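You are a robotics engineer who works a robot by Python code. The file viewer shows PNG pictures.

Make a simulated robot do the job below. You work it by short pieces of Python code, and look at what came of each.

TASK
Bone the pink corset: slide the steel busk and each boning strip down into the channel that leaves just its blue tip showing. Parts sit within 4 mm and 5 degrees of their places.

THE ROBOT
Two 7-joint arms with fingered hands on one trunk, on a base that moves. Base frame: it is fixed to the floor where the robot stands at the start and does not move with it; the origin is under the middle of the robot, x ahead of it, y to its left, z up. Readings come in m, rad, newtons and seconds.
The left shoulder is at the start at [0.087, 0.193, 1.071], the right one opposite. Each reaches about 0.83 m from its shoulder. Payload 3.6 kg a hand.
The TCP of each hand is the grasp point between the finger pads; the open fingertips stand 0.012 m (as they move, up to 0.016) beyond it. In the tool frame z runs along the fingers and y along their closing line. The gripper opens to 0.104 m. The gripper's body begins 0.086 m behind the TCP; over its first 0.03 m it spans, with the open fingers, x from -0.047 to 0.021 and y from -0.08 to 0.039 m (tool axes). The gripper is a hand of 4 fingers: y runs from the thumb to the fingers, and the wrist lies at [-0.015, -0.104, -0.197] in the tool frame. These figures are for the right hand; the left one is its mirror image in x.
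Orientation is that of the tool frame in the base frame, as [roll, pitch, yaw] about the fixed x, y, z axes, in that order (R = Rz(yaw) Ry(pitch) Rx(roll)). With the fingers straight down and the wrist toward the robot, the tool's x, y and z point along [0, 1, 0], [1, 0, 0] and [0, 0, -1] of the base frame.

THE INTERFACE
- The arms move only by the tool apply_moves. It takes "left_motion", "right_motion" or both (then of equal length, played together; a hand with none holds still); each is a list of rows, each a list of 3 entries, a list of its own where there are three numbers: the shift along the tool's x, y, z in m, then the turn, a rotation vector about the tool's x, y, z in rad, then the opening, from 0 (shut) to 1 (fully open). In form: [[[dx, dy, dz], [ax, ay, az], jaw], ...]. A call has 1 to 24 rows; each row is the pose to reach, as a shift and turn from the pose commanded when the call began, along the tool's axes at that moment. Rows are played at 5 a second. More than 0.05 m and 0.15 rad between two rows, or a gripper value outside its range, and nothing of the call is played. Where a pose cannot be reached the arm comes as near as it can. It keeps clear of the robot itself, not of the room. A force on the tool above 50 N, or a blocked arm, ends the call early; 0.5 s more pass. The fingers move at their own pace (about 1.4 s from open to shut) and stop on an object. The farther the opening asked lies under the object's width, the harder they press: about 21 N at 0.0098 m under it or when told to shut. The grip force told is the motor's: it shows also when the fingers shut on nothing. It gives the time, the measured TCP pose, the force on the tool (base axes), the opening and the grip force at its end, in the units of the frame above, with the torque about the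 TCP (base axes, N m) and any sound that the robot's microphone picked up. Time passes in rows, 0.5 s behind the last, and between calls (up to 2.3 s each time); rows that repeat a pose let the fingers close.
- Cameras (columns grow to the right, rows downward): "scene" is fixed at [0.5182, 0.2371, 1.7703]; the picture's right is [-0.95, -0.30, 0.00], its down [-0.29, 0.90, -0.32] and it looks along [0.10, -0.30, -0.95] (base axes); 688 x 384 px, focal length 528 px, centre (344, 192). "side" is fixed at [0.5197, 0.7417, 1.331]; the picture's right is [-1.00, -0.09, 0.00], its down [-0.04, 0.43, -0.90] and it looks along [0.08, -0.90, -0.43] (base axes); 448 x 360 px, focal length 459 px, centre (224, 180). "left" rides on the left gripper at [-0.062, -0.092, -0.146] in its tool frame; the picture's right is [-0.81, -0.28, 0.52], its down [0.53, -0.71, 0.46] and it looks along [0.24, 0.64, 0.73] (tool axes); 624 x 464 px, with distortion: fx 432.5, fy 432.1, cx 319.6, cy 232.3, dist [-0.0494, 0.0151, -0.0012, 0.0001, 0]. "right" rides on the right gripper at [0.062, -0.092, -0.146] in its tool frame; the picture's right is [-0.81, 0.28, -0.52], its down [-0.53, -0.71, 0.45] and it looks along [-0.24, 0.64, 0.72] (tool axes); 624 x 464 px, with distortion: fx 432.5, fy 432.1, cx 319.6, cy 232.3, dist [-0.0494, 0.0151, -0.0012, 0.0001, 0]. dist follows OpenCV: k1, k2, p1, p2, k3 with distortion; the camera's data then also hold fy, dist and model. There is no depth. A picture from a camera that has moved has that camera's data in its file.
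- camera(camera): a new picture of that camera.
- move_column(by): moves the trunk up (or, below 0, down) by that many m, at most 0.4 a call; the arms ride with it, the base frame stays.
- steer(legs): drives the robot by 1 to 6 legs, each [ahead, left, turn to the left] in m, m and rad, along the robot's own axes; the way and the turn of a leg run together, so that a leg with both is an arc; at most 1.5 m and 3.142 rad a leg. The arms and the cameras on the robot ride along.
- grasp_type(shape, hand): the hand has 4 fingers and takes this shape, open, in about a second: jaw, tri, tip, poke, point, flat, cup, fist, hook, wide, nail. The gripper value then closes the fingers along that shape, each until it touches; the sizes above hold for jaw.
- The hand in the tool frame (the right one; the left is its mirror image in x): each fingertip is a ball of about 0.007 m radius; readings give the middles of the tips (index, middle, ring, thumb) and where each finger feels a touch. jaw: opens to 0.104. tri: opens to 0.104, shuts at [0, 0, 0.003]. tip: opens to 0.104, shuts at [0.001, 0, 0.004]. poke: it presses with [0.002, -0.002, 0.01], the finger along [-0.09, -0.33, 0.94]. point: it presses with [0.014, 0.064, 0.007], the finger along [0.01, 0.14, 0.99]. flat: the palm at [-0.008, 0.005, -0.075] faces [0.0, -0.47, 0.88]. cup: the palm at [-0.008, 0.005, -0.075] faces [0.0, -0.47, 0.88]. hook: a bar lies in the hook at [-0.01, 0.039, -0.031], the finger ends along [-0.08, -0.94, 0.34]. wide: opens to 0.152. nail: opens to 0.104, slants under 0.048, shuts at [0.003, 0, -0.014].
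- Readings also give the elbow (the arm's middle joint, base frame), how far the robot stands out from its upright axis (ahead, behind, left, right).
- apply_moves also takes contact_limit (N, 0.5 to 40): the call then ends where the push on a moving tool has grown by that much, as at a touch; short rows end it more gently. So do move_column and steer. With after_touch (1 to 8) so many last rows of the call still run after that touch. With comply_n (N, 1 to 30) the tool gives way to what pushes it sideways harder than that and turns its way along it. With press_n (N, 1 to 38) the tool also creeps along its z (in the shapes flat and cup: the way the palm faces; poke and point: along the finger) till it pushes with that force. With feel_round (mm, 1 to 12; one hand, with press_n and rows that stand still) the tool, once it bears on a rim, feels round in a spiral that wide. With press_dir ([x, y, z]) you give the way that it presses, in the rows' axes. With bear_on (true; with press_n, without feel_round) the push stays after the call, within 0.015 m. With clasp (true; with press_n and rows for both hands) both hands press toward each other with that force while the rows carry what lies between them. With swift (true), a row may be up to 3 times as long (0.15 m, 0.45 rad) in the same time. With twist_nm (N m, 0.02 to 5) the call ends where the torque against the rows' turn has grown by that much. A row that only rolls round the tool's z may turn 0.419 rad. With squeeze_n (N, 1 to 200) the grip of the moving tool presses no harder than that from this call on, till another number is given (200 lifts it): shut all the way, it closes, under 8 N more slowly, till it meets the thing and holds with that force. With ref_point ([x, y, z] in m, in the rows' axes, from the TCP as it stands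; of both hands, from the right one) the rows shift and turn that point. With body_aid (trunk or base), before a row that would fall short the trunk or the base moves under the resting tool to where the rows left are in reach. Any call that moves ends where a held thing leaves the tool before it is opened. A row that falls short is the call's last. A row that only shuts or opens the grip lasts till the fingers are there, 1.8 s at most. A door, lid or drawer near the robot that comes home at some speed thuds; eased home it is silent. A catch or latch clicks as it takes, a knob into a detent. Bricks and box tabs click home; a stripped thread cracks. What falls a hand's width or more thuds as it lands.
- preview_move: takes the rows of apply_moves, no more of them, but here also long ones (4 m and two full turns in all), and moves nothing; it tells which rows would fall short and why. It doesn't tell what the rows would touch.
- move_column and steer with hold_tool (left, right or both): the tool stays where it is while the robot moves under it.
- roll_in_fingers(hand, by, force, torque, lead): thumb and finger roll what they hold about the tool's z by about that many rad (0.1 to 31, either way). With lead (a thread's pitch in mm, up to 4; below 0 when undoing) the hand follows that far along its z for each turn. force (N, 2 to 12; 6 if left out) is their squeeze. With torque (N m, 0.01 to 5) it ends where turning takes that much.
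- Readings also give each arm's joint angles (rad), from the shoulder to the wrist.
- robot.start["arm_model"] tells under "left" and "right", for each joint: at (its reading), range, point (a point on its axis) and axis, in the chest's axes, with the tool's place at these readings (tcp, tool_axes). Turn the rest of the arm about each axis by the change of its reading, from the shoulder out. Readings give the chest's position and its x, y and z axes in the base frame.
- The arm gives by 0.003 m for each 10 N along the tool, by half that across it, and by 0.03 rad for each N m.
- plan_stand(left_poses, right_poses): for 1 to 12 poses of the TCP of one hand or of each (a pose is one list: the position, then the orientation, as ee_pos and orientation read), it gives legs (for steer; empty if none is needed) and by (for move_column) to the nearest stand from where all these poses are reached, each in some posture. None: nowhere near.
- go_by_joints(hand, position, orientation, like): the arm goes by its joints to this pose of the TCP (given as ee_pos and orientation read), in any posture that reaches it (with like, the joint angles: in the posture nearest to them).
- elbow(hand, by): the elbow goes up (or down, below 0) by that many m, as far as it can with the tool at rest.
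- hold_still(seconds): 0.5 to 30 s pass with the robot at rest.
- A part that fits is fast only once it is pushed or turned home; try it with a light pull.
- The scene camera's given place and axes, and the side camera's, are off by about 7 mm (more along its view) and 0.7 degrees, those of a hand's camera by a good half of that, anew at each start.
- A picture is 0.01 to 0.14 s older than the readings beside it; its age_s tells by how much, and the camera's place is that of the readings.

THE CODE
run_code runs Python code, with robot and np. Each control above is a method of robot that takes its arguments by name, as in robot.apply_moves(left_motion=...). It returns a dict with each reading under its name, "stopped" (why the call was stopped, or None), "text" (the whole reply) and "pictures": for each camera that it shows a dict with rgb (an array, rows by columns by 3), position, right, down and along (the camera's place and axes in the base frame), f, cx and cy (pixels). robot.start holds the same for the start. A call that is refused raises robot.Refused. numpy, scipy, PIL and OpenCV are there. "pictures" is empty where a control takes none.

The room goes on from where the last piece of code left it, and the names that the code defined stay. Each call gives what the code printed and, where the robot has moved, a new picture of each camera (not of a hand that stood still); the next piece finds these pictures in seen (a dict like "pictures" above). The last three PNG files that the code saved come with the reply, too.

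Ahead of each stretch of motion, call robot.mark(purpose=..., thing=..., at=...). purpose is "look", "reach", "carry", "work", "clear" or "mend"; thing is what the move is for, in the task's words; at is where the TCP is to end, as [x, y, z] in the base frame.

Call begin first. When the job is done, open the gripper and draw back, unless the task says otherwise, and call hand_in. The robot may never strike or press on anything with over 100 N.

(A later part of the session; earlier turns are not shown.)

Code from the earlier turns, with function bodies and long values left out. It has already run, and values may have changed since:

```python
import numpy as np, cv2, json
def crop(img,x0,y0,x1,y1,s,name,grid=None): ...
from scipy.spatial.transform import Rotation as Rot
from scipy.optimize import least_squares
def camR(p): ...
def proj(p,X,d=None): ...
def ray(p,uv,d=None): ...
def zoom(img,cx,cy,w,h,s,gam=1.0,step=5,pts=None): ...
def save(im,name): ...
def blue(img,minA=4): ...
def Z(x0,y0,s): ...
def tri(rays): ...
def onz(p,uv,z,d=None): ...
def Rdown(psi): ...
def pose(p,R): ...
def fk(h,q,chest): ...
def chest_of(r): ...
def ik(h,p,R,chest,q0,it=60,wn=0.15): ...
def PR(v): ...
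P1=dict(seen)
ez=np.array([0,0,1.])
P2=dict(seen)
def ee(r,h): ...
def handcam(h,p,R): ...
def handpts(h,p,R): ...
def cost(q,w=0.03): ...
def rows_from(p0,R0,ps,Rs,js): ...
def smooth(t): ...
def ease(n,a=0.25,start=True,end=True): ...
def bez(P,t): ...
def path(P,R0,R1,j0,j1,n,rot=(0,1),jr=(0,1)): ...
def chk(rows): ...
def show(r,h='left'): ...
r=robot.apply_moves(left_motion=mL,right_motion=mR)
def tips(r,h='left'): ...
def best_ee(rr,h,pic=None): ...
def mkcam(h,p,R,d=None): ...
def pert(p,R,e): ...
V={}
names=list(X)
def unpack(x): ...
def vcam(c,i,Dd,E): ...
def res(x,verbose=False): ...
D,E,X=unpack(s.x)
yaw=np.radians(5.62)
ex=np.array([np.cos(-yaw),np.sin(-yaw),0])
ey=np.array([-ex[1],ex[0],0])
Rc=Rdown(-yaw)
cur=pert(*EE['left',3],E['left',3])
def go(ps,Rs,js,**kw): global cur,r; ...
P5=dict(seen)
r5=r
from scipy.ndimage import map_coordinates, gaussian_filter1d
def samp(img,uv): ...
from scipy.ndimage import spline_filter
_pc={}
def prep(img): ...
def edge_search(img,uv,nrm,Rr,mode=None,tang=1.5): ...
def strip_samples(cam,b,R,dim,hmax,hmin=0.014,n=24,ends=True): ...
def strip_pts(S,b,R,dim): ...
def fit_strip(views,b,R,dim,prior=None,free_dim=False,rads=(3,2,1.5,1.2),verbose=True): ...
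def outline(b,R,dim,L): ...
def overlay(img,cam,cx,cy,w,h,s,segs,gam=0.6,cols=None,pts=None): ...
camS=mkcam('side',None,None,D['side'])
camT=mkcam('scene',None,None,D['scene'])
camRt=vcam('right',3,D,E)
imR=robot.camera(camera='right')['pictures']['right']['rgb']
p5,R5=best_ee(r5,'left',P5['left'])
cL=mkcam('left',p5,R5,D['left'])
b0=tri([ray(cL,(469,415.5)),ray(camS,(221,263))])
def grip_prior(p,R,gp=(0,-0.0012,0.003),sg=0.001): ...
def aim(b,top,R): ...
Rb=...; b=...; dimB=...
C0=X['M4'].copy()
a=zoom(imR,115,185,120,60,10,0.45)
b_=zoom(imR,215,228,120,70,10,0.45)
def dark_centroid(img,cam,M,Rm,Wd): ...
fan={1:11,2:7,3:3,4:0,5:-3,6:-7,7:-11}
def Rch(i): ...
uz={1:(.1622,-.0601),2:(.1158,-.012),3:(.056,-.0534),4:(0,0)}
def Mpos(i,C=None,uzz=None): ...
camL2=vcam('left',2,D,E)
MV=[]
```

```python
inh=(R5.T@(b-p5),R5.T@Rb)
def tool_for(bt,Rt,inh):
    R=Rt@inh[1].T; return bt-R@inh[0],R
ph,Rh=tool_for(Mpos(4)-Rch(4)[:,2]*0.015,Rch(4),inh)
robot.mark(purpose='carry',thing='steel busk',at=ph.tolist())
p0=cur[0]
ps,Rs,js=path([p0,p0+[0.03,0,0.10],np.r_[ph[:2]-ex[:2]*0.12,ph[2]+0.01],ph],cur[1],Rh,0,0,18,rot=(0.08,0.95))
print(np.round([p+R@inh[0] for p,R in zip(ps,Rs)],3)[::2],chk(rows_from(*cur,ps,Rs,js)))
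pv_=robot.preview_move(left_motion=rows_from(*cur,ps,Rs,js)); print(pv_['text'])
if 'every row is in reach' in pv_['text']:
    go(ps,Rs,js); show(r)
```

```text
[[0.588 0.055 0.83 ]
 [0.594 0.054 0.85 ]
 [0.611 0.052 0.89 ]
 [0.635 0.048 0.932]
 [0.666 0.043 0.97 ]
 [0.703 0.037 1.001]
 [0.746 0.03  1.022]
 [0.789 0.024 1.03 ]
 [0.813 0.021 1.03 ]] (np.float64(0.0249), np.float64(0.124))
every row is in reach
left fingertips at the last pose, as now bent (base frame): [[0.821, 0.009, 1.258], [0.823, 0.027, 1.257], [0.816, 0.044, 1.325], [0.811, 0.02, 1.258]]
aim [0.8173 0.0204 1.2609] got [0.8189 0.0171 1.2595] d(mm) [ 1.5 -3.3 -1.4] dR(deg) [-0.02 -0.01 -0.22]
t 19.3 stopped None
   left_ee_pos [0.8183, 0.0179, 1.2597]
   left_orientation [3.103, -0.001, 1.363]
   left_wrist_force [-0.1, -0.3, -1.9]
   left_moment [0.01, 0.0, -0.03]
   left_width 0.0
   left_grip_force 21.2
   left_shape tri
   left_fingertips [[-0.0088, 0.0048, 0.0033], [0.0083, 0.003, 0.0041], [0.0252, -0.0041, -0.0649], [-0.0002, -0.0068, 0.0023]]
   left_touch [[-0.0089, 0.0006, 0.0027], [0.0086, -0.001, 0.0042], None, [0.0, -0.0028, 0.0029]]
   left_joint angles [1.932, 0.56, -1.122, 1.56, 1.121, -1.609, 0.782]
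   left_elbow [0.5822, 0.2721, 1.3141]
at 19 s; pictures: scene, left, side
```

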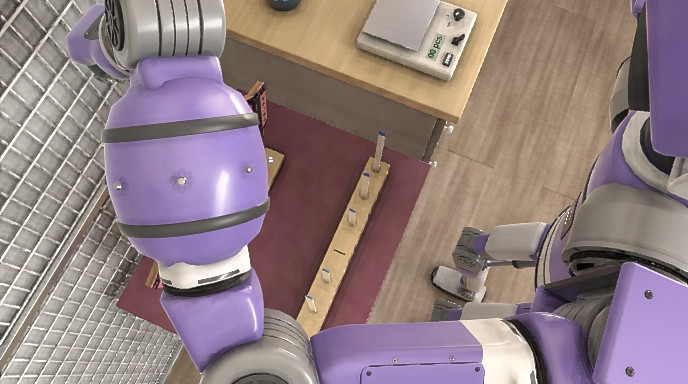

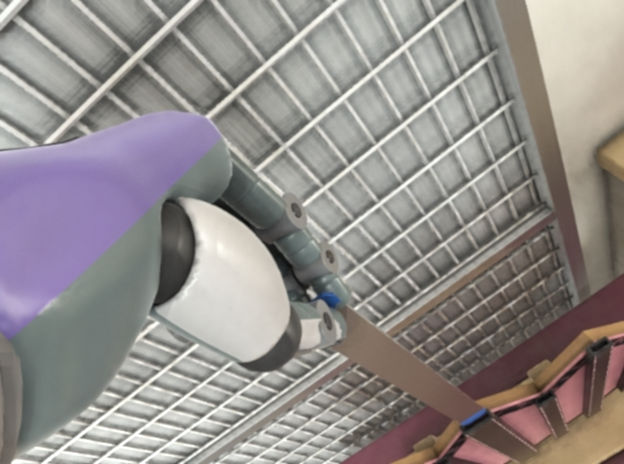

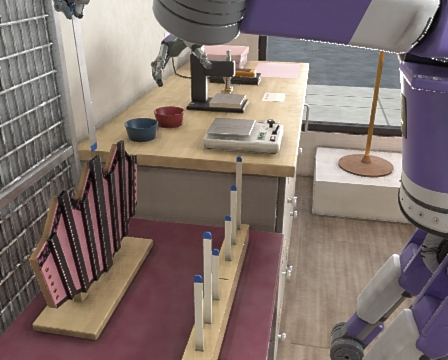

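```python
from scipy.special import erf
def slot_fit(img,cam,M,Rm,Wd,Td=0.0032,sg=0.9):
    F=prep(img); c0=proj(cam,M)[0]
    A=np.stack([proj(cam,M+Rm[:,0]*1e-3)[0]-c0,proj(cam,M+Rm[:,1]*1e-3)[0]-c0],1) # px per mm
    Ai=np.linalg.inv(A); sx,sy=sg*np.linalg.norm(Ai,axis=1); hw,ht=Wd*500,Td*500
    gx,gy=np.meshgrid(np.linspace(-hw-1.2,hw+1.2,41),np.linspace(-ht-1.0,ht+1.0,15))
    T=(erf((gx+hw)/sx/1.414)-erf((gx-hw)/sx/1.414))*(erf((gy+ht)/sy/1.414)-erf((gy-ht)/sy/1.414)); T=(T-T.mean()).ravel(); T/=np.linalg.norm(T)
    base=np.stack([gx,gy],-1).reshape(-1,2)@A.T
    def score(d):
        g=np.log(np.clip(samp(F,c0+d[:,None]+base[None]).mean(-1),1,None)+10); g=g-g.mean(1,keepdims=True)
        return -(g@T)/np.linalg.norm(g,axis=1)
    c=np.zeros(2)
    for rad,st in ((3,.5),(.5,.1)):
        d=np.stack(np.meshgrid(*[np.arange(-rad,rad+1e-6,st)]*2),-1).reshape(-1,2)+c; sc_=score(d); c=d[sc_.argmax()]
    return c0+c,sc_.max()
SW=lambda i:0.023 if i==4 else 0.013
for nm,cam,img,ids in (('right',camRt,imR,(3,4,5,6,7)),('left2',camL2,P2['left']['rgb'],(1,2,3,4,5,6)),('scene',camT,P1['scene']['rgb'],range(1,8))):
    for i in ids:
        c,q_=slot_fit(img,cam,Mpos(i),Rch(i),SW(i)); q=onz(cam,c,Mpos(i)[2])-Mpos(i)
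        print(nm,i,np.round(c-proj(cam,Mpos(i))[0],2),round(q_,2),'mm',np.round([q@ex*1000,q@ey*1000],2))
PL=dict(seen); imR2=robot.camera(camera='right')['pictures']['right']['rgb']
p6,R6=best_ee(r,'left',PL['left']); cL=mkcam('left',p6,R6,D['left'])
b,Rb=p6+R6@inh[0],R6@inh[1]
def box(i,dep=0.03):
    M=Mpos(i);Rm=Rch(i); segs=[]
    for w,t in ((SW(i)/2,.0016),(SW(i)/2+.002,.0036)):
        segs.append(M+np.array([[-w,-t,0],[w,-t,0],[w,t,0],[-w,t,0],[-w,-t,0]])@Rm.T)
    for sx_,sy_ in ((1,-1),(-1,-1)): segs.append(M+np.array([[sx_*w,sy_*t,0],[sx_*w,sy_*t,dep]])@Rm.T)
    return segs
sg=outline(b,Rb,dimB,.24)+sum([box(i) for i in range(1,8)],[])
save(np.vstack([zoom(PL['left']['rgb'],510,400,200,110,6,0.5),overlay(PL['left']['rgb'],cL,510,400,200,110,6,sg,0.5)]),'a.png')
save(np.hstack([zoom(imR2,95,160,70,70,9,0.5),overlay(imR2,camRt,95,160,70,70,9,sg,0.5)]),'b.png')
save(np.hstack([zoom(PL['side']['rgb'],95,145,50,70,11,0.5),overlay(PL['side']['rgb'],camS,95,145,50,70,11,sg,0.5)]),'c.png')
```

```text
right 3 [-1.1  0.2] 0.93 mm [-0.69  1.59]
right 4 [-0.1  0.5] 0.95 mm [-0.59 -0.45]
right 5 [-0.6  0.7] 0.85 mm [-0.97  0.14]
right 6 [-0.6  0.3] 0.97 mm [-0.46  0.45]
right 7 [-0.9  0.7] 0.94 mm [-0.96  0.5 ]
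left2 1 [-0.1  0.3] 0.94 mm [-0.27  0.27]
left2 2 [-0.3  0. ] 0.96 mm [0.18 0.31]
left2 3 [ 0.5 -0.3] 0.88 mm [ 0.02 -0.67]
left2 4 [-0.4  0.3] 0.92 mm [-0.07  0.51]
left2 5 [ 0.5 -0.4] 0.88 mm [ 0.12 -0.68]
left2 6 [-0.1 -0.3] 0.95 mm [ 0.33 -0.13]
scene 1 [0. 0.] 0.81 mm [0. 0.]
scene 2 [ 0.  -0.8] 0.75 mm [ 0.61 -1.08]
scene 3 [-0.1  0.3] 0.76 mm [-0.1   0.51]
scene 4 [ 0.1 -0.1] 0.87 mm [-0.06 -0.21]
scene 5 [-0.1  0.1] 0.81 mm [0.07 0.23]
scene 6 [ 0.  -0.5] 0.86 mm [ 0.42 -0.81]
scene 7 [-0.1  0.3] 0.83 mm [-0.1  0.6]
at 19 s; pictures: a.png, b.png, c.png
```

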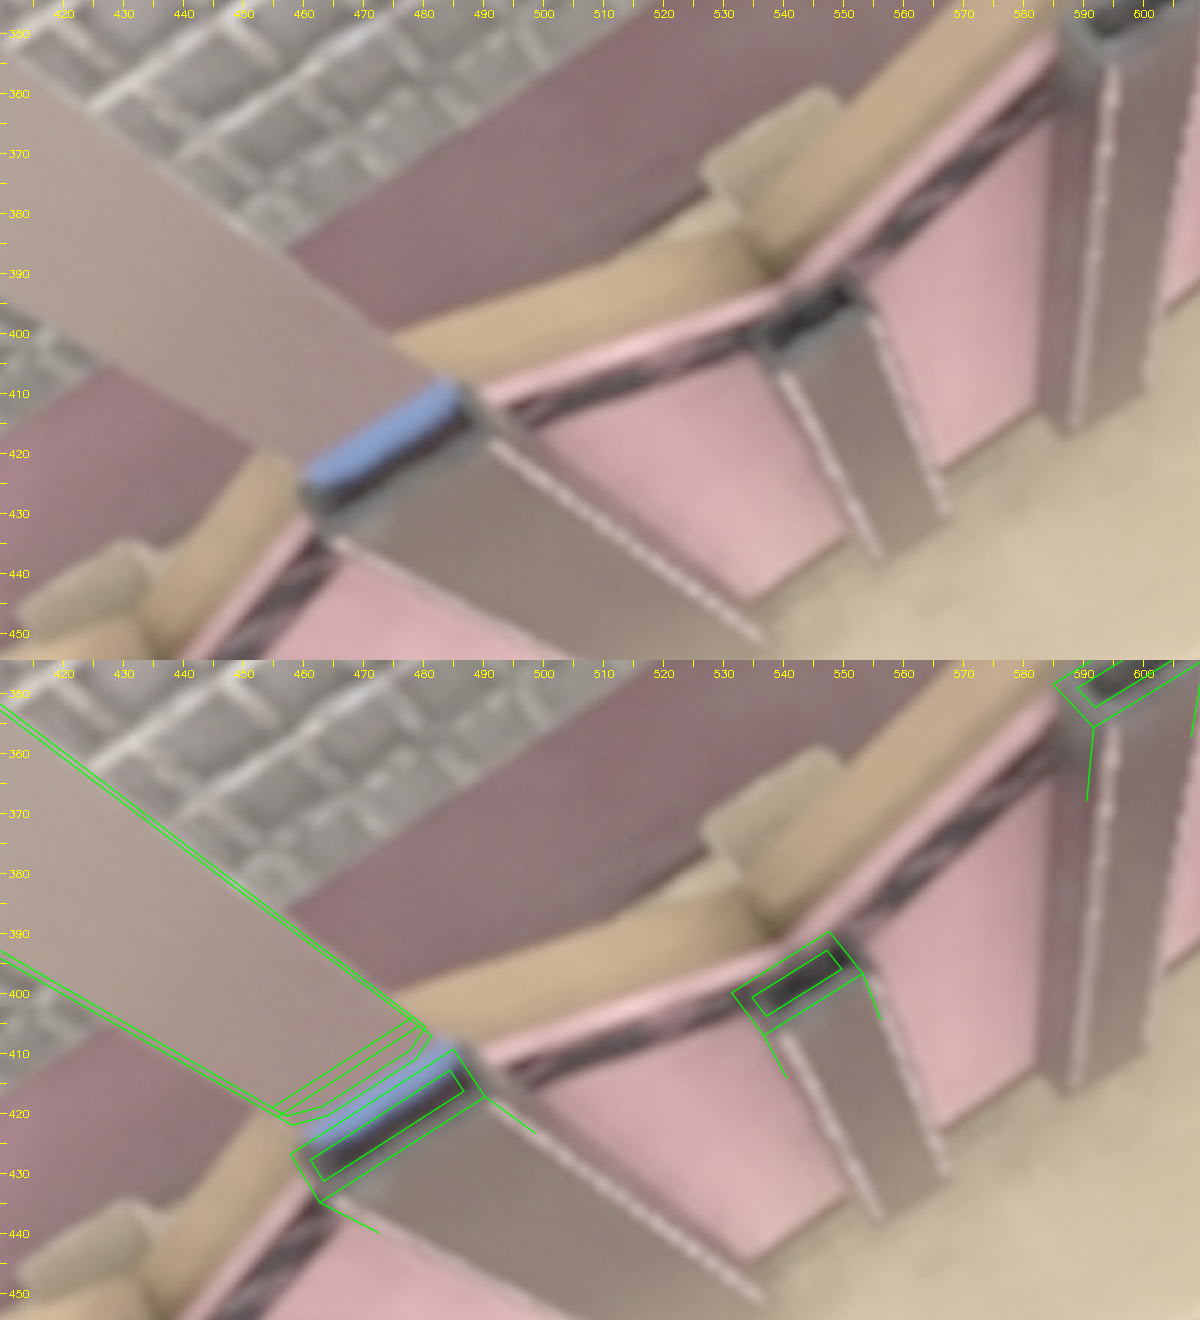

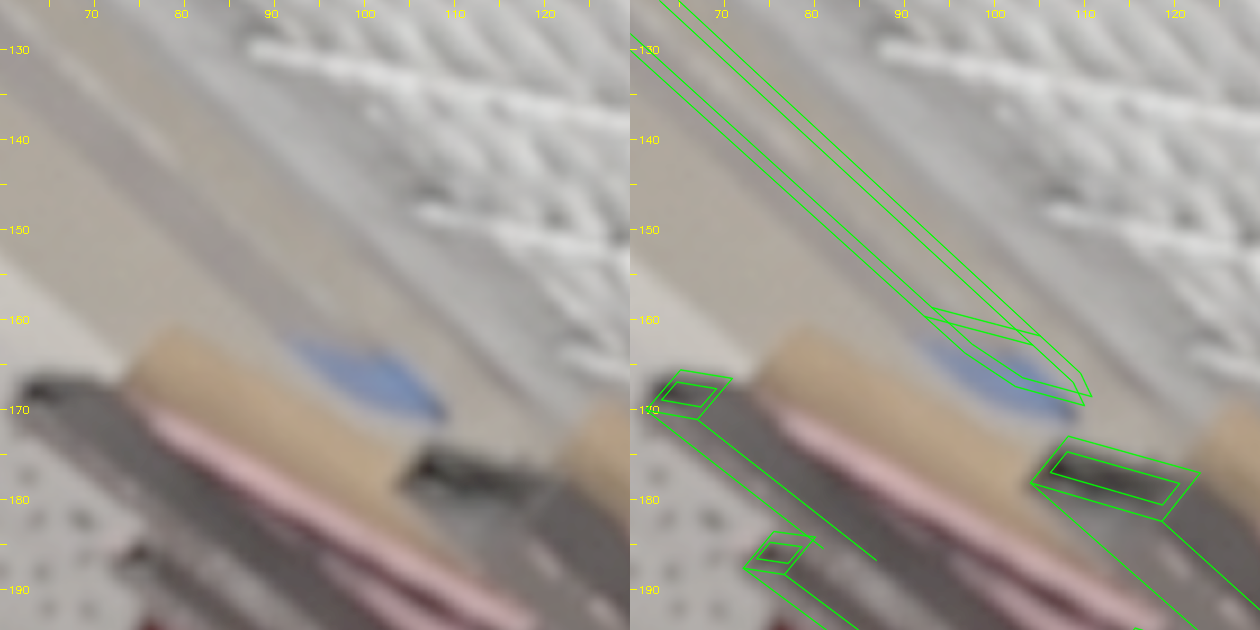

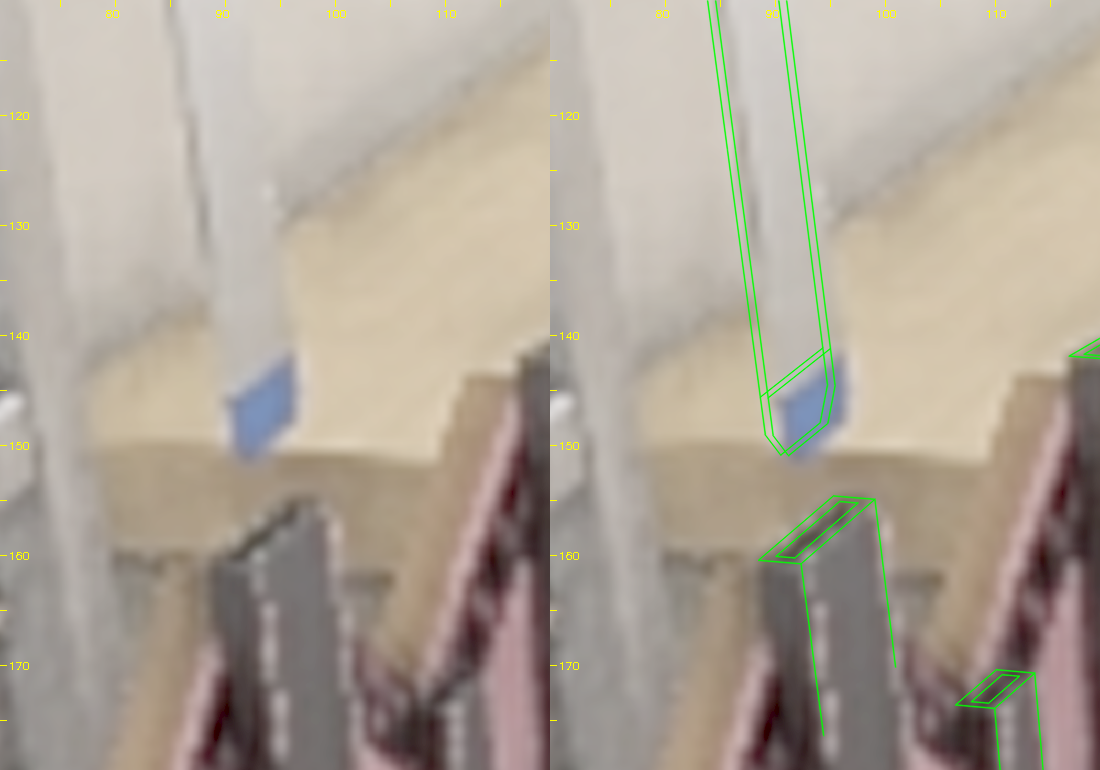

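```python
def cam_d(cam,d):
    R=camR(cam); c=dict(cam); Rk=R@Rot.from_rotvec(d[3:]).as_matrix()
    c.update(position=cam['position']+R@d[:3],right=Rk[:,0],down=Rk[:,1],along=Rk[:,2]); return c
VW={v:(vcam(c,i,D,E),{n:uv for n,uv in ob.items() if n[0] in 'MEg'}) for v,(c,i,ob) in V.items() if v in('scene0','side0','left0','right0','right3','left2')}
VW['left6']=(cL,{}); wt={}
for v,img,ids in (('right3',imR,(3,4,5,6,7)),('left2',P2['left']['rgb'],(1,2,3,4,5,6)),('scene0',P1['scene']['rgb'],range(1,8)),('left6',PL['left']['rgb'],(5,6))):
    for i in ids: VW[v][1]['M%d'%i]=slot_fit(img,VW[v][0],Mpos(i),Rch(i),SW(i))[0]; wt[v,'M%d'%i]=2.0
z6=Z(410,345,6); VW['left6'][1]['E5r']=z6(953,520); VW['left6'][1]['E6r']=z6(1157,400)
vk=list(VW)
def model(m):
    C=C0+m[:3]; a=-yaw+m[3]; e1=np.array([np.cos(a),np.sin(a),0]); e2=np.array([-e1[1],e1[0],0]); P={}
    U={1:m[4:6],2:m[6:8],3:m[8:10],4:(0,0)}; Lc=dict(zip((1,2,3,4),m[10:14]))
    for i in range(1,8):
        k=min(i,8-i); s_=1 if i<=4 else -1; an=np.radians(fan[k]); hw=m[14]+(0.005 if k==4 else 0)
        P['M%d'%i]=C+e2*s_*U[k][0]+ez*U[k][1]
        for nm,o in (('l',1),('r',-1)):
            P['E%d%s'%(i,nm)]=P['M%d'%i]-Lc[k]*(ez*np.cos(an)+e2*s_*np.sin(an))+o*hw*(e2*np.cos(an)-ez*s_*np.sin(an))-e1*m[15]
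    for j in range(5):
        for nm,s_ in (('L',1),('R',-1)): P['g%s%d'%(nm,j)]=C+e1*m[16]+e2*s_*(m[17]-j*m[18])+ez*(m[19]-j*m[20])
    return P
m0=np.array([0,0,0,0,.1622,-.0601,.1158,-.012,.056,-.0534,.135,.205,.170,.236,.0085,.0036,.0032,.184,.0031,-.106,.0158])
def res2(x,vb=False):
    P=model(x[:21]); o=[]
    for j,v in enumerate(vk):
        d=x[21+6*j:27+6*j]; cam,ob=VW[v]; e=proj(cam_d(cam,d),[P[n] for n in ob])-np.array(list(ob.values()))
        o.append((e*np.array([wt.get((v,n),1.5 if n[0]=='g' else 1) for n in ob])[:,None]/0.5).ravel()); o.append(d/([.001]*3+[.002]*3))
        if vb: print(v,np.round(d*1000,1),np.round(np.sqrt((e**2).mean()),2),{n:np.round(q,1).tolist() for n,q in zip(ob,e) if n[0]=='M'})
    return np.concatenate(o)
s=least_squares(res2,np.r_[m0,np.zeros(6*len(vk))],loss='soft_l1',f_scale=1.5,x_scale=1e-3); res2(s.x,True)
m=s.x[:21]; print(m*1000); PM=model(m); CAM={v:cam_d(VW[v][0],s.x[21+6*j:27+6*j]) for j,v in enumerate(vk)}
yawC=yaw-m[3]; ex=np.array([np.cos(-yawC),np.sin(-yawC),0]); ey=np.array([-ex[1],ex[0],0]); Rc=Rdown(-yawC)
def Mpos(i): return PM['M%d'%i]
```

```text
scene0 [-0.1  0.7 -0.   1.5  0.5  0. ] 0.29 {'M1': [0.0, 0.1], 'M2': [-0.1, 0.8], 'M3': [-0.0, -0.1], 'M4': [-0.1, 0.3], 'M5': [0.1, -0.1], 'M6': [-0.1, 0.6], 'M7': [0.1, 0.1]}
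side0 [ 0.1 -0.2 -0.1  1.   0.3 -0.5] 0.31 {'M1': [-0.2, -0.5], 'M2': [0.6, 0.2], 'M3': [0.2, -0.3], 'M4': [0.1, 0.2], 'M5': [-0.6, 0.1], 'M6': [0.2, -0.1], 'M7': [-0.9, 0.1]}
left0 [ 0.1 -0.3  0.   0.6  1.  -0.5] 0.28 {'M1': [0.4, -0.5], 'M2': [-0.0, 0.2], 'M3': [-1.0, -0.0]}
right0 [ 0.4  0.   0.3 -0.   0.3 -0.1] 0.29 {'M5': [0.8, 0.5], 'M6': [-0.4, 0.1], 'M7': [0.1, 0.5]}
right3 [ 0.5 -0.4 -1.2 -0.6  0.3  0.7] 0.38 {'M2': [-1.4, 0.4], 'M4': [-0.2, 0.1], 'M5': [0.1, -0.5], 'M6': [-0.2, -0.1], 'M7': [0.4, -0.2], 'M3': [0.5, -0.0]}
left2 [ 0.4  0.4  0.5  0.8  0.6 -0.4] 0.31 {'M1': [-0.0, -0.1], 'M2': [-0.0, -0.0], 'M4': [0.4, -0.2], 'M5': [-0.4, 0.2], 'M6': [0.1, 0.1], 'M3': [-0.9, 0.4]}
left6 [-0.3  1.2 -0.1  0.8 -2.4 -0.1] 0.83 {'M5': [-0.1, 0.3], 'M6': [0.1, -0.0]}
[  -0.3266   -0.3197    0.2329   -0.192   162.0042  -60.2271  115.6669  -11.4076   56.1666  -52.8422  134.9876  205.3256  170.0735  235.3411    8.712
    3.524     3.4419  183.8368    3.1167 -105.8905   15.7875]
at 19 s; pictures: none, as the robot has not moved
```

```python
from scipy.spatial import ConvexHull
camS=CAM['side0']; camRt=CAM['right3']; refR=imR.copy()
def tip_verts(dim,rr):
    W,T,hb=dim; P=[(-W/2,-hb),(W/2,-hb)]
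    for a in np.radians([0,30,60,90]):
        for s_ in (-1,1): P.append((s_*(W/2-rr+rr*np.cos(a)),-rr+rr*np.sin(a)))
    return np.array([[x,y,z] for x,z in P for y in (-T/2,T/2)])
def right_cam(img):
    g=lambda a:cv2.GaussianBlur(cv2.cvtColor(a,cv2.COLOR_RGB2GRAY).astype(np.float32),(0,0),0.8)
    mask=np.zeros(img.shape[:2],np.uint8); cv2.fillPoly(mask,[np.array([[70,190],[150,205],[250,262],[345,255],[310,355],[150,290]])],255)
    cc,Wm=cv2.findTransformECC(g(refR),g(img),np.eye(2,3,dtype=np.float32),cv2.MOTION_EUCLIDEAN,(3,100,1e-7),mask,1)
    Pm=np.array([PM[n] for n in PM if n[0] in 'ME']); uv=proj(camRt,Pm); uv2=uv@Wm[:,:2].T+Wm[:,2]
    s=least_squares(lambda d:np.r_[(proj(cam_d(camRt,d),Pm)-uv2).ravel()/0.1,d/([.001]*3+[.002]*3)],np.zeros(6),x_scale=1e-3)
    print('   right cam shift px',np.round((uv2-uv).mean(0),2),'cc',round(cc,3))
    return cam_d(camRt,s.x)
filled=set()
def left_cam(img,cam,skip=()):
    for it in range(2):
        ob=[]
        for i in range(1,8):
            uv=proj(cam,Mpos(i))[0]
            if i in skip or i in filled or not(12<uv[0]<612 and 10<uv[1]<454) or uv[0]<345: continue
            c,q=slot_fit(img,cam,Mpos(i),Rch(i),SW(i))
            if q>0.8: ob.append((Mpos(i),c))
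        # stitch ridges
        Xs=[];Tg=[]
        for i in range(1,8):
            Rm=Rch(i); hw=SW(i)/2+STW
            for s_ in (-1,1):
                for dep in np.arange(.012,.13,.008): Xs.append(Mpos(i)+Rm@[s_*hw,-.0037,dep]); Tg.append(Rm[:,2])
        Xs=np.array(Xs);Tg=np.array(Tg); uv=proj(cam,Xs); t=proj(cam,Xs+1e-3*Tg)-uv; t/=np.linalg.norm(t,axis=1)[:,None]; nr=np.stack([t[:,1],-t[:,0]],1)
        ok=(uv[:,0]>350)&(uv[:,0]<618)&(uv[:,1]>6)&(uv[:,1]<458); Xs,uv,t,nr=Xs[ok],uv[ok],t[ok],nr[ok]
        sv=np.arange(-5,5.01,.1); F=prep(img)
        pr=np.mean([samp(F,uv[:,None]+sv[None,:,None]*nr[:,None]+k*t[:,None]).mean(-1) for k in (-2,-1,0,1,2)],0)
        rd=np.minimum(pr[:,22:-22]-pr[:,:-44],pr[:,22:-22]-pr[:,44:]); sv2=sv[22:-22]
        j=(rd*(np.abs(sv2)<(2.8 if it==0 else 1.5))).argmax(1); good=rd[np.arange(len(j)),j]>10
        q=uv+sv2[j][:,None]*nr
        def f(d):
            c=cam_d(cam,d); o=[d/([.001]*3+[.0015]*3),(np.sum((proj(c,Xs)-q)*nr,1)*good)/1.0]
            for M,uv_ in ob: o.append((proj(c,M)[0]-uv_)/0.3)
            return np.concatenate(o)
        s=least_squares(f,np.zeros(6),x_scale=1e-3,loss='soft_l1'); cam=cam_d(cam,s.x)
    e=np.sum((proj(cam,Xs)-q)*nr,1)[good]
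    print('   left cam: slots',[np.round(proj(cam,M)[0]-c,1).tolist() for M,c in ob],'stitch n',good.sum(),'med',np.round(np.median(np.abs(e)),2) if good.any() else None)
    return cam
STW=0.0014
def fit_tip(views,b,R,dim,rr,prior=None,free_dim=False,rads=(4,3,2,1.5,1.2),vb=True):
    dim=np.array(dim,float); dim0=dim.copy()
    for Rr in rads:
        ob=[];ob2=[]
        for cam,img,o in views:
            if o.get('tip',True):
                Vt=tip_verts(dim,rr); uv=proj(cam,b+Vt@R.T); hv=ConvexHull(uv).vertices; cen=uv[hv].mean(0); I=[];J=[];Tt=[]
                for a_,c_ in zip(hv,np.roll(hv,-1)):
                    ln=np.linalg.norm(uv[a_]-uv[c_]); k=max(1,int(round(ln/1.5)))
                    for t in (np.arange(k)+.5)/k: I.append(a_);J.append(c_);Tt.append((t,min(1,ln/k/1.5)))
                I,J,Tt=np.array(I),np.array(J),np.array(Tt); t=Tt[:,:1]; p=uv[I]*(1-t)+uv[J]*t; tg=uv[J]-uv[I]; tg/=np.linalg.norm(tg,axis=1)[:,None]; nr=np.stack([tg[:,1],-tg[:,0]],1)
                nr*=np.sign(np.sum(nr*(p-cen),1))[:,None]
                d,G=edge_search(img,p,nr,Rr*o.get('rs',1),mode=np.tile([0.8,0.0,-0.6],(len(p),1)),tang=0.4)
                ob.append((cam,I,J,t,p+d[:,None]*nr,nr,np.clip((G-3)/12,0,1)*np.sqrt(Tt[:,1])*o.get('w',1)))
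            if o.get('hmax'):
                S=strip_samples(cam,b,R,dim,o['hmax'],o.get('hmin',.016),n=20,ends=False)
                Xs,tg=strip_pts(S,b,R,dim); uv=proj(cam,Xs); t=proj(cam,Xs+1e-3*tg)-uv; t/=np.linalg.norm(t,axis=1)[:,None]; nr=np.stack([t[:,1],-t[:,0]],1)
                d,G=edge_search(img,uv,nr,Rr*o.get('rs',1),tang=1.5); ob2.append((cam,S,uv+d[:,None]*nr,nr,np.clip((G-3)/15,0,1)*o.get('w2',0.6)))
        def f(x,split=False):
            bb=b+x[:3]; RR=R@Rot.from_rotvec(x[3:6]).as_matrix(); dd=dim+x[6:9]; Vw=bb+tip_verts(dd,rr)@RR.T; o=[]
            for cam,I,J,t,q,nr,w in ob:
                uv=proj(cam,Vw); o.append(np.sum((uv[I]*(1-t)+uv[J]*t-q)*nr,1)*w/0.4)
            o+=[np.sum((proj(cam,strip_pts(S,bb,RR,dd)[0])-q)*nr,1)*w/0.4 for cam,S,q,nr,w in ob2]
            if split: return o
            o.append((dd-dim0)/(1e-3 if free_dim else 1e-6)); o.append(x[:6]/[.02,.02,.02,.2,.2,.2])
            if prior is not None: o.append(prior(bb,RR))
            return np.concatenate(o)
        s=least_squares(f,np.zeros(9),loss='cauchy',f_scale=1.5,x_scale=[1e-3]*3+[1e-2]*3+[1e-3]*3)
        sp=f(s.x,True)
        b=b+s.x[:3]; R=R@Rot.from_rotvec(s.x[3:6]).as_matrix(); dim=dim+s.x[6:]
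    if vb: print('   fit rms px',[round(float(np.sqrt(np.mean(o**2))*0.4),2) for o in sp],'weights',[round(float(o[-1].sum()),1) for o in ob+ob2])
    return b,R,dim
def tip_outline(img,cam,b,R,dim,rr,i,size,s,gam=0.55):
    c=proj(cam,(b+Mpos(i))/2)[0] if i else proj(cam,b)[0]
    Vw=b+tip_verts(dim,rr)@R.T; hv=ConvexHull(proj(cam,Vw)).vertices; sg=[Vw[np.r_[hv,hv[0]]]]+(box(i) if i else [])
    return np.vstack([zoom(img,c[0],c[1],size,size,s,gam),overlay(img,cam,c[0],c[1],size,size,s,sg,gam)])
def report(i,b,R):
    Rm=Rch(i); q=Rm.T@(b-Mpos(i))*1000; a=np.degrees(Rot.from_matrix(Rm.T@R).as_rotvec())
    print('  END vs slot %d: width %.2f thick %.2f height %.2f mm; angles'%(i,q[0],q[1],-q[2]),np.round(a,2))
cL2=left_cam(PL['left']['rgb'],cL,skip=(4,)); cR2=right_cam(imR2)
vs=[(cL2,PL['left']['rgb'],dict(hmax=.19)),(cR2,imR2,{}),(camS,PL['side']['rgb'],dict(rs=.7))]
b0=p6+R6@(inh[0]+[0,-.003,0])
bb,RR,dd=fit_tip(vs,b0,aim(b0,p6,R6@inh[1]),(0.022,0.0018,0.0115),0.005,grip_prior(p6,R6),free_dim=True); report(4,bb,RR); print(dd,R6.T@(bb-p6),np.degrees(Rot.from_matrix(R6.T@RR).as_rotvec()))
for sub in ((0,1),(0,2)):
    b_,R_,_=fit_tip([vs[k] for k in sub],bb,RR,dd,0.005,grip_prior(p6,R6),rads=(2,1.5)); report(4,b_,R_)
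save(np.hstack([tip_outline(im,c,bb,RR,dd,.005,4,sz,s_) for (c,im,o),(sz,s_) in zip(vs,((50,9),(45,10),(30,15)))]),'a.png')
```

```text
left cam: slots [[0.1, 0.8], [0.5, 0.1]] stitch n 47 med 0.35
   right cam shift px [-0.32  0.07] cc 0.996
   fit rms px [0.22, 0.54, 0.34, 0.22] weights [35.0, 24.7, 16.9, 21.4]
  END vs slot 4: width -3.91 thick -1.38 height 14.74 mm; angles [ 1.   -0.31 -0.49]
[0.0224 0.0004 0.0108] [-0.0019 -0.014   0.2298] [ 3.1535 -0.3162 -6.7832]
   fit rms px [0.18, 0.6, 0.23] weights [35.1, 24.6, 21.4]
  END vs slot 4: width -4.07 thick -1.51 height 15.01 mm; angles [ 1.04 -0.37 -0.38]
   fit rms px [0.16, 0.38, 0.24] weights [35.0, 16.8, 21.4]
  END vs slot 4: width -3.86 thick -1.49 height 14.77 mm; angles [ 1.06 -0.3  -0.11]
at 19 s; pictures: a.png
```

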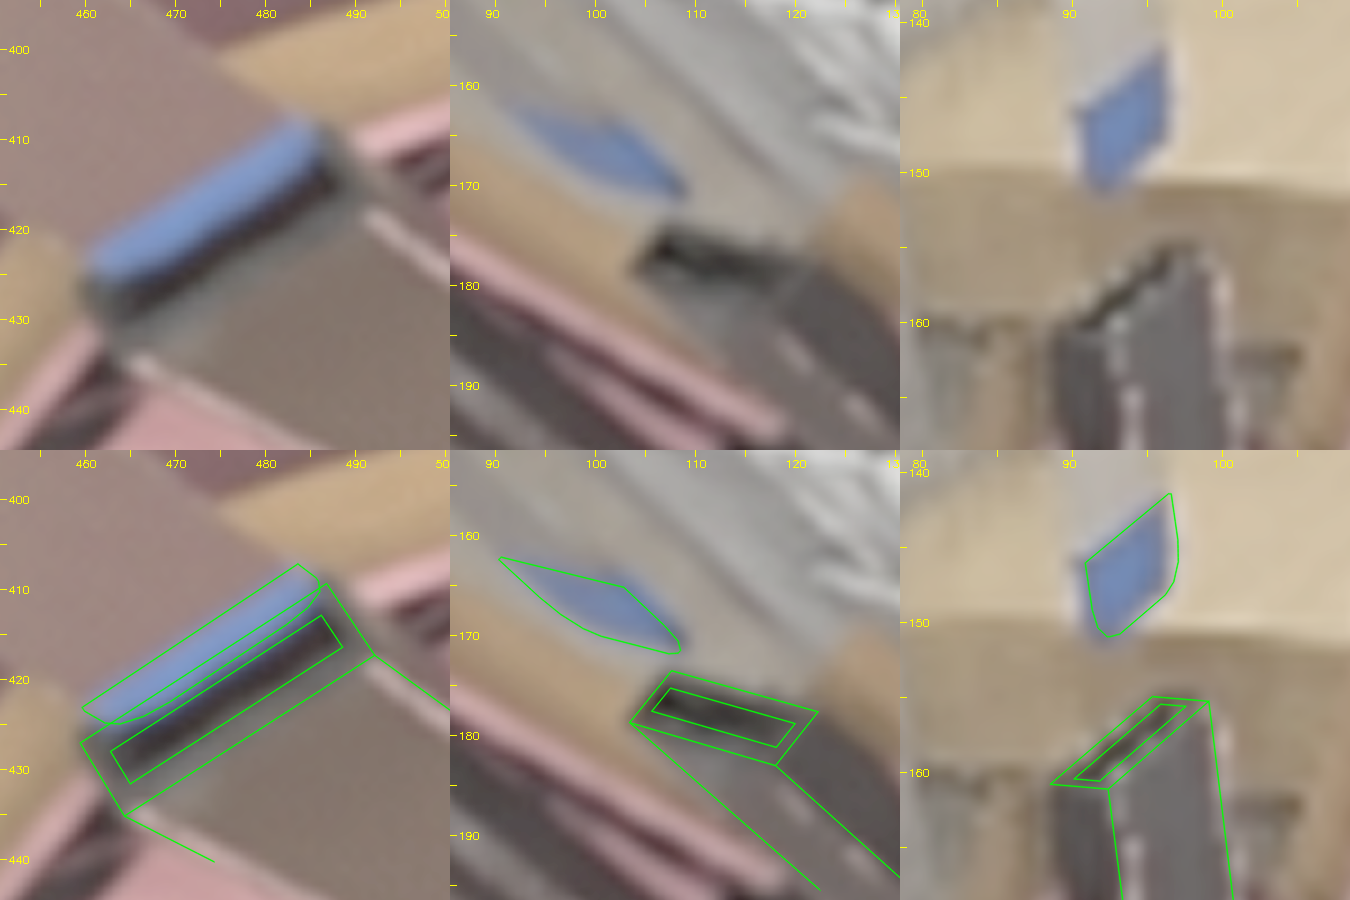

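```python
DIM={4:((0.022,0.0012,0.011),0.005)}
def measure(i,inh0,hmax,gp=(0,-0.0012,0.003),vb=True,free=False,rads=(4,3,2,1.5,1.2),use=(0,1,2),sides=True):
    global cur,inh,last
    pics={c:robot.camera(camera=c)['pictures'][c] for c in ('left','right','side')}
    p,R=best_ee(r,'left',pics['left']); dim,rr=DIM[4 if i==4 else 0]
    cL_=left_cam(pics['left']['rgb'],mkcam('left',p,R,D['left']),skip=(i,)); cR_=right_cam(pics['right']['rgb'])
    vs=[(cL_,pics['left']['rgb'],dict(hmax=hmax)),(cR_,pics['right']['rgb'],{}),(camS,pics['side']['rgb'],dict(rs=.7))]
    bb,RR,dd=fit_tip([vs[k] for k in use],p+R@inh0[0],R@inh0[1],dim,rr,grip_prior(p,R,gp),rads=rads,free_dim=free); report(i,bb,RR)
    if len(use)==3:
        for sub in ((0,1),(0,2)):
            b_,R_,_=fit_tip([vs[k] for k in sub],bb,RR,dd,rr,grip_prior(p,R,gp),rads=(2,1.5),vb=False); report(i,b_,R_)
    inh=(R.T@(bb-p),R.T@RR); cur=(p,R); last=dict(vs=vs,b=bb,R=RR,dim=dd,pics=pics)
    print('  in hand',np.round(inh[0]*1000,1),np.round(np.degrees(Rot.from_matrix(inh[1]).as_rotvec()),2),dd)
    save(np.hstack([tip_outline(im,c,bb,RR,dd,rr,i,sz,s_) for (c,im,o),(sz,s_) in zip(vs,((50,9),(45,10),(30,15)))]),'m.png')
def to_height(i,h,n=4,off=(0,0),**kw):
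    pt,Rt=tool_for(Mpos(i)+Rch(i)@[off[0],off[1],-h],Rch(i),inh)
    ps,Rs,js=path([cur[0],pt],cur[1],Rt,0,0,n); return go(ps,Rs,js,**kw)
inh=(R6.T@(bb-p6),R6.T@RR); cur=(p6,R6)
to_height(4,0.003); show(r)
measure(4,inh,.19)
```

```text
aim [0.8164 0.0201 1.2484] got [0.8165 0.0221 1.248 ] d(mm) [ 0.   2.  -0.4] dR(deg) [-0.14  0.29 -0.05]
t 20.4 stopped None
   left_ee_pos [0.8159, 0.0218, 1.2484]
   left_orientation [3.091, -0.005, 1.352]
   left_wrist_force [-0.1, 0.1, -2.0]
   left_moment [0.02, -0.03, 0.04]
   left_width 0.0
   left_grip_force 21.0
   left_shape tri
   left_fingertips [[-0.0088, 0.0048, 0.0033], [0.0083, 0.003, 0.0041], [0.0252, -0.0041, -0.0649], [-0.0002, -0.0068, 0.0023]]
   left_touch [[-0.0086, -0.0004, 0.0034], [0.0069, -0.001, 0.0036], None, [0.0007, -0.0024, 0.0028]]
   left_joint angles [1.906, 0.595, -1.138, 1.611, 1.112, -1.58, 0.796]
   left_elbow [0.578, 0.281, 1.3107]
   left cam: slots [[1.4, 0.1], [0.8, 0.1]] stitch n 47 med 0.33
   right cam shift px [-0.15  0.02] cc 0.998
   fit rms px [0.26, 0.42, 0.4, 0.18] weights [39.4, 20.2, 18.0, 18.6]
  END vs slot 4: width 1.53 thick -3.01 height 2.11 mm; angles [1.01 0.   0.49]
  END vs slot 4: width 1.32 thick -3.19 height 2.60 mm; angles [ 1.12 -0.12  0.51]
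  END vs slot 4: width 1.60 thick -2.96 height 1.82 mm; angles [0.95 0.04 0.88]
  in hand [ -1.8 -15.8 231. ] [ 3.89 -0.23 -6.34] [0.022  0.0012 0.011 ]
at 20 s; pictures: scene, left, side, m.png
```

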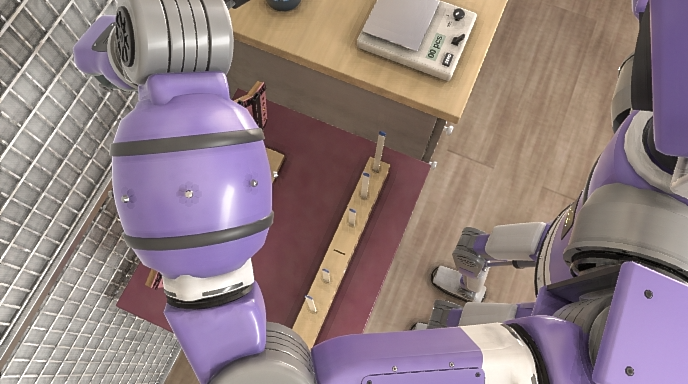

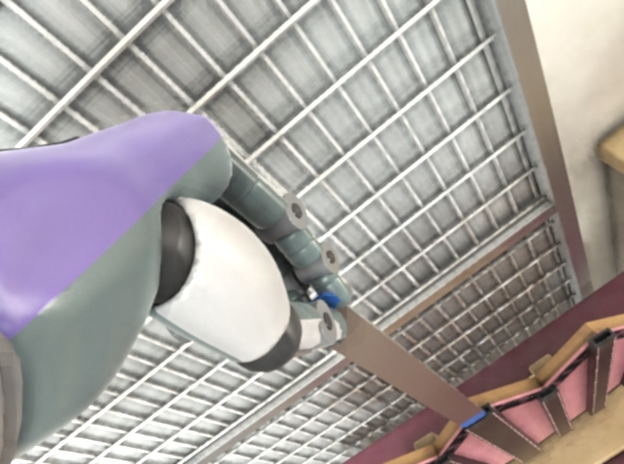

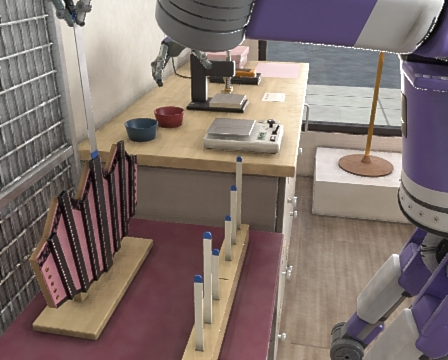

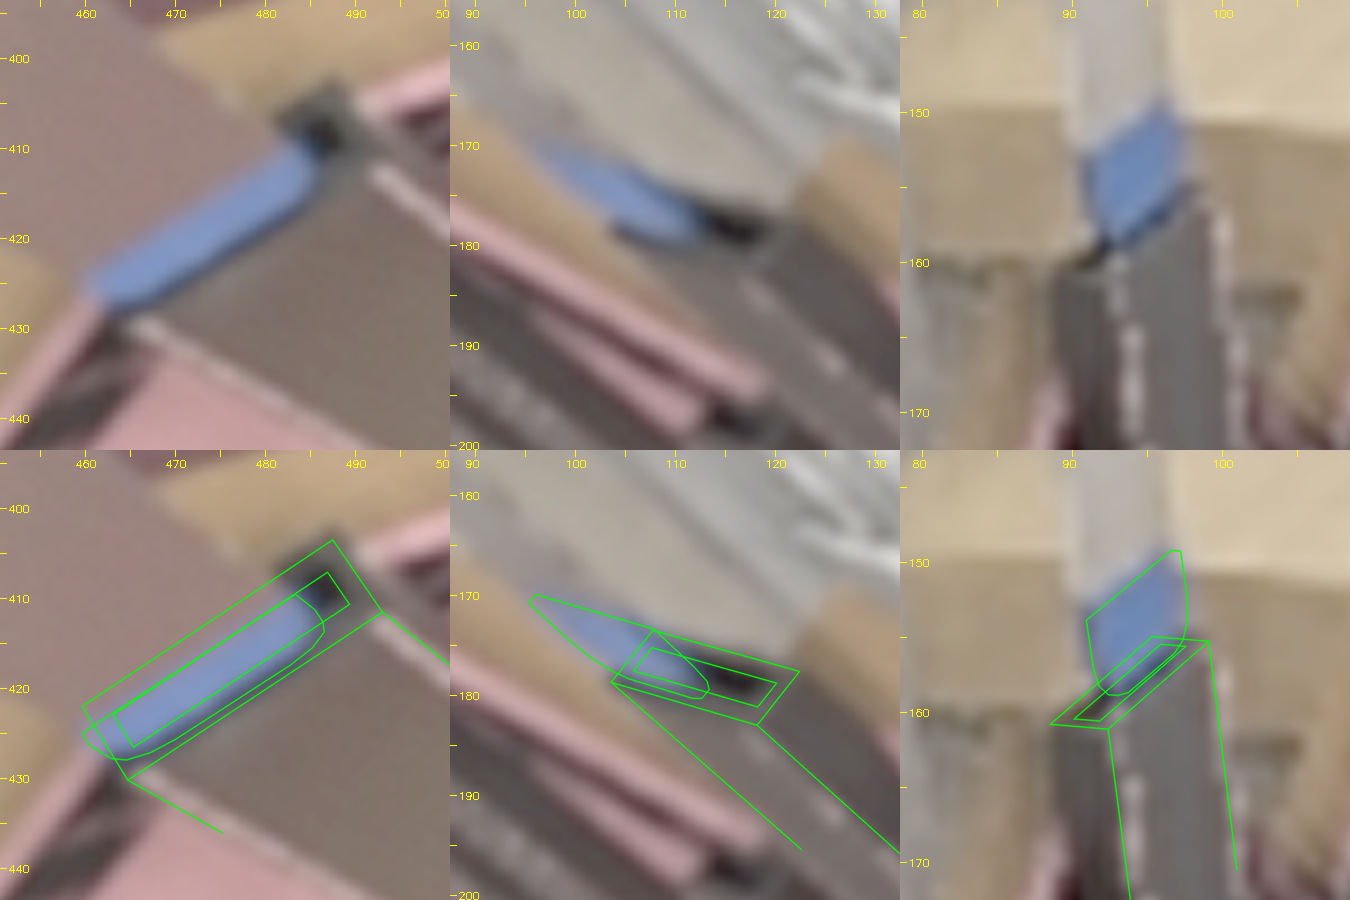

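```python
o=robot.camera(camera='side'); print(o.get('time'),o['text'][:100])
measure(4,inh,.19,rads=(2,1.5,1.2))
```

```text
None taken
   left cam: slots [[1.5, 0.1], [0.8, 0.1]] stitch n 47 med 0.35
   right cam shift px [-0.15  0.02] cc 0.998
   fit rms px [0.28, 0.41, 0.4, 0.17] weights [39.8, 20.0, 18.0, 18.8]
  END vs slot 4: width 1.48 thick -3.01 height 2.11 mm; angles [ 1.06 -0.05  0.35]
  END vs slot 4: width 1.24 thick -3.24 height 2.78 mm; angles [ 1.18 -0.17  0.42]
  END vs slot 4: width 1.54 thick -2.95 height 1.82 mm; angles [ 0.99 -0.    0.78]
  in hand [ -1.8 -15.8 231. ] [ 3.95 -0.29 -6.48] [0.022  0.0012 0.011 ]
at 20 s; pictures: m.png
```

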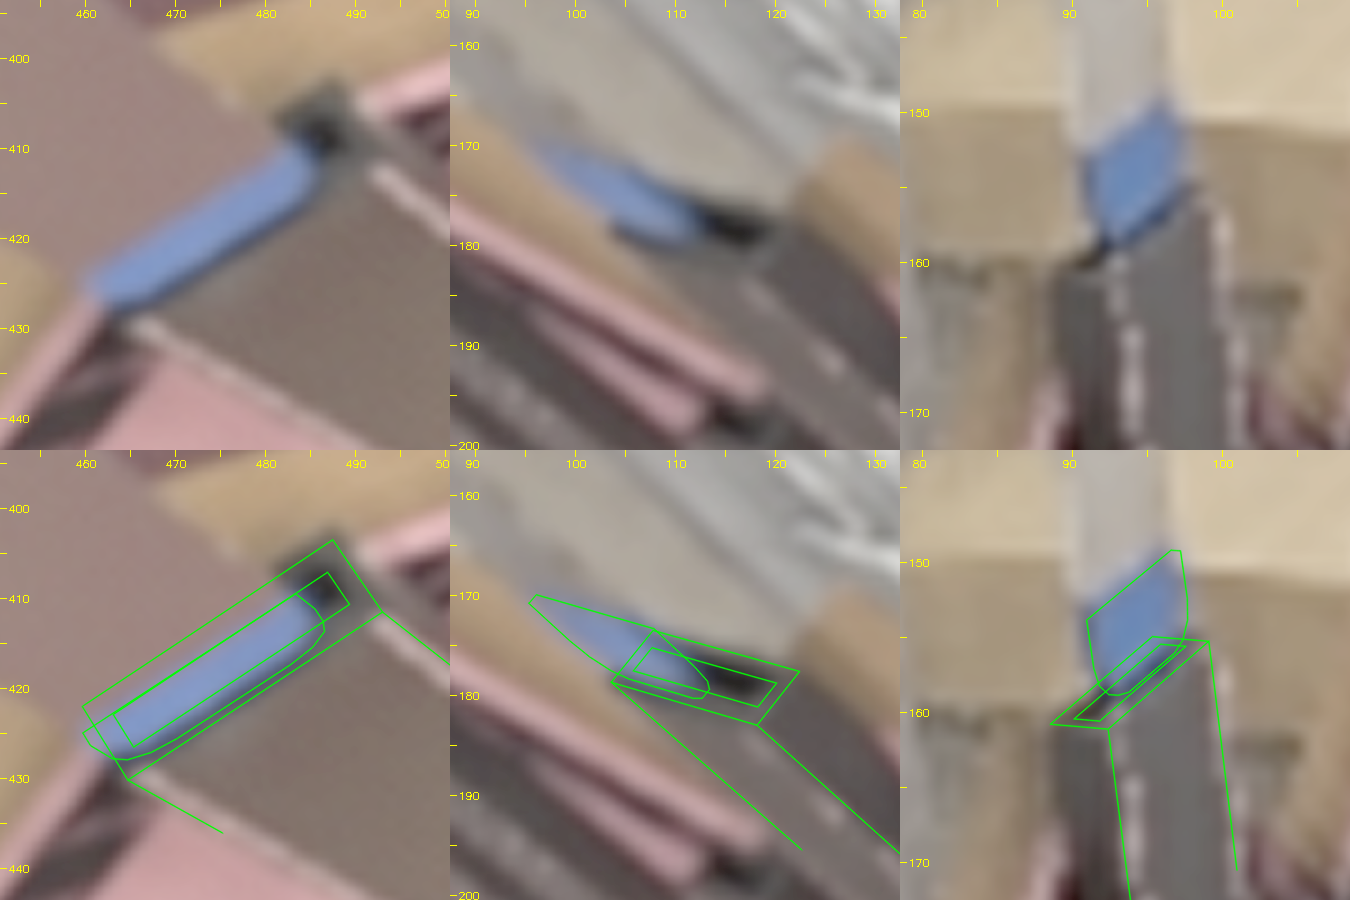

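```python
def shift_to(i,h,n=2,off=(0,0),**kw):
    d=Mpos(i)+Rch(i)@[off[0],off[1],-h]-(cur[0]+cur[1]@inh[0])
    ps=[cur[0]+d*(k+1)/n for k in range(n)]; return go(ps,[cur[1]]*n,[0]*n,**kw)
shift_to(4,0.002); print(r['left_wrist_force'])
measure(4,inh,.19,rads=(3,2,1.5,1.2))
```

```text
aim [0.8193 0.0201 1.2487] got [0.8188 0.0201 1.2477] d(mm) [-0.6 -0.  -1. ] dR(deg) [ 0.04 -0.05  0.05]
[0.0, 0.3, -1.0]
   left cam: slots [[0.5, 0.4], [0.9, 0.0]] stitch n 47 med 0.4
   right cam shift px [-0.36  0.09] cc 0.996
   fit rms px [0.33, 0.21, 0.3, 0.32] weights [35.6, 20.0, 16.4, 17.2]
  END vs slot 4: width 0.18 thick -0.16 height 2.83 mm; angles [-1.01  0.93 -0.35]
  END vs slot 4: width 0.11 thick -0.06 height 2.08 mm; angles [-0.71  0.78 -0.38]
  END vs slot 4: width 0.28 thick -0.30 height 3.16 mm; angles [-1.13  1.09  0.36]
  in hand [ -1.6 -15.  229.7] [ 1.95  0.78 -7.1 ] [0.022  0.0012 0.011 ]
at 21 s; pictures: scene, side, m.png
```

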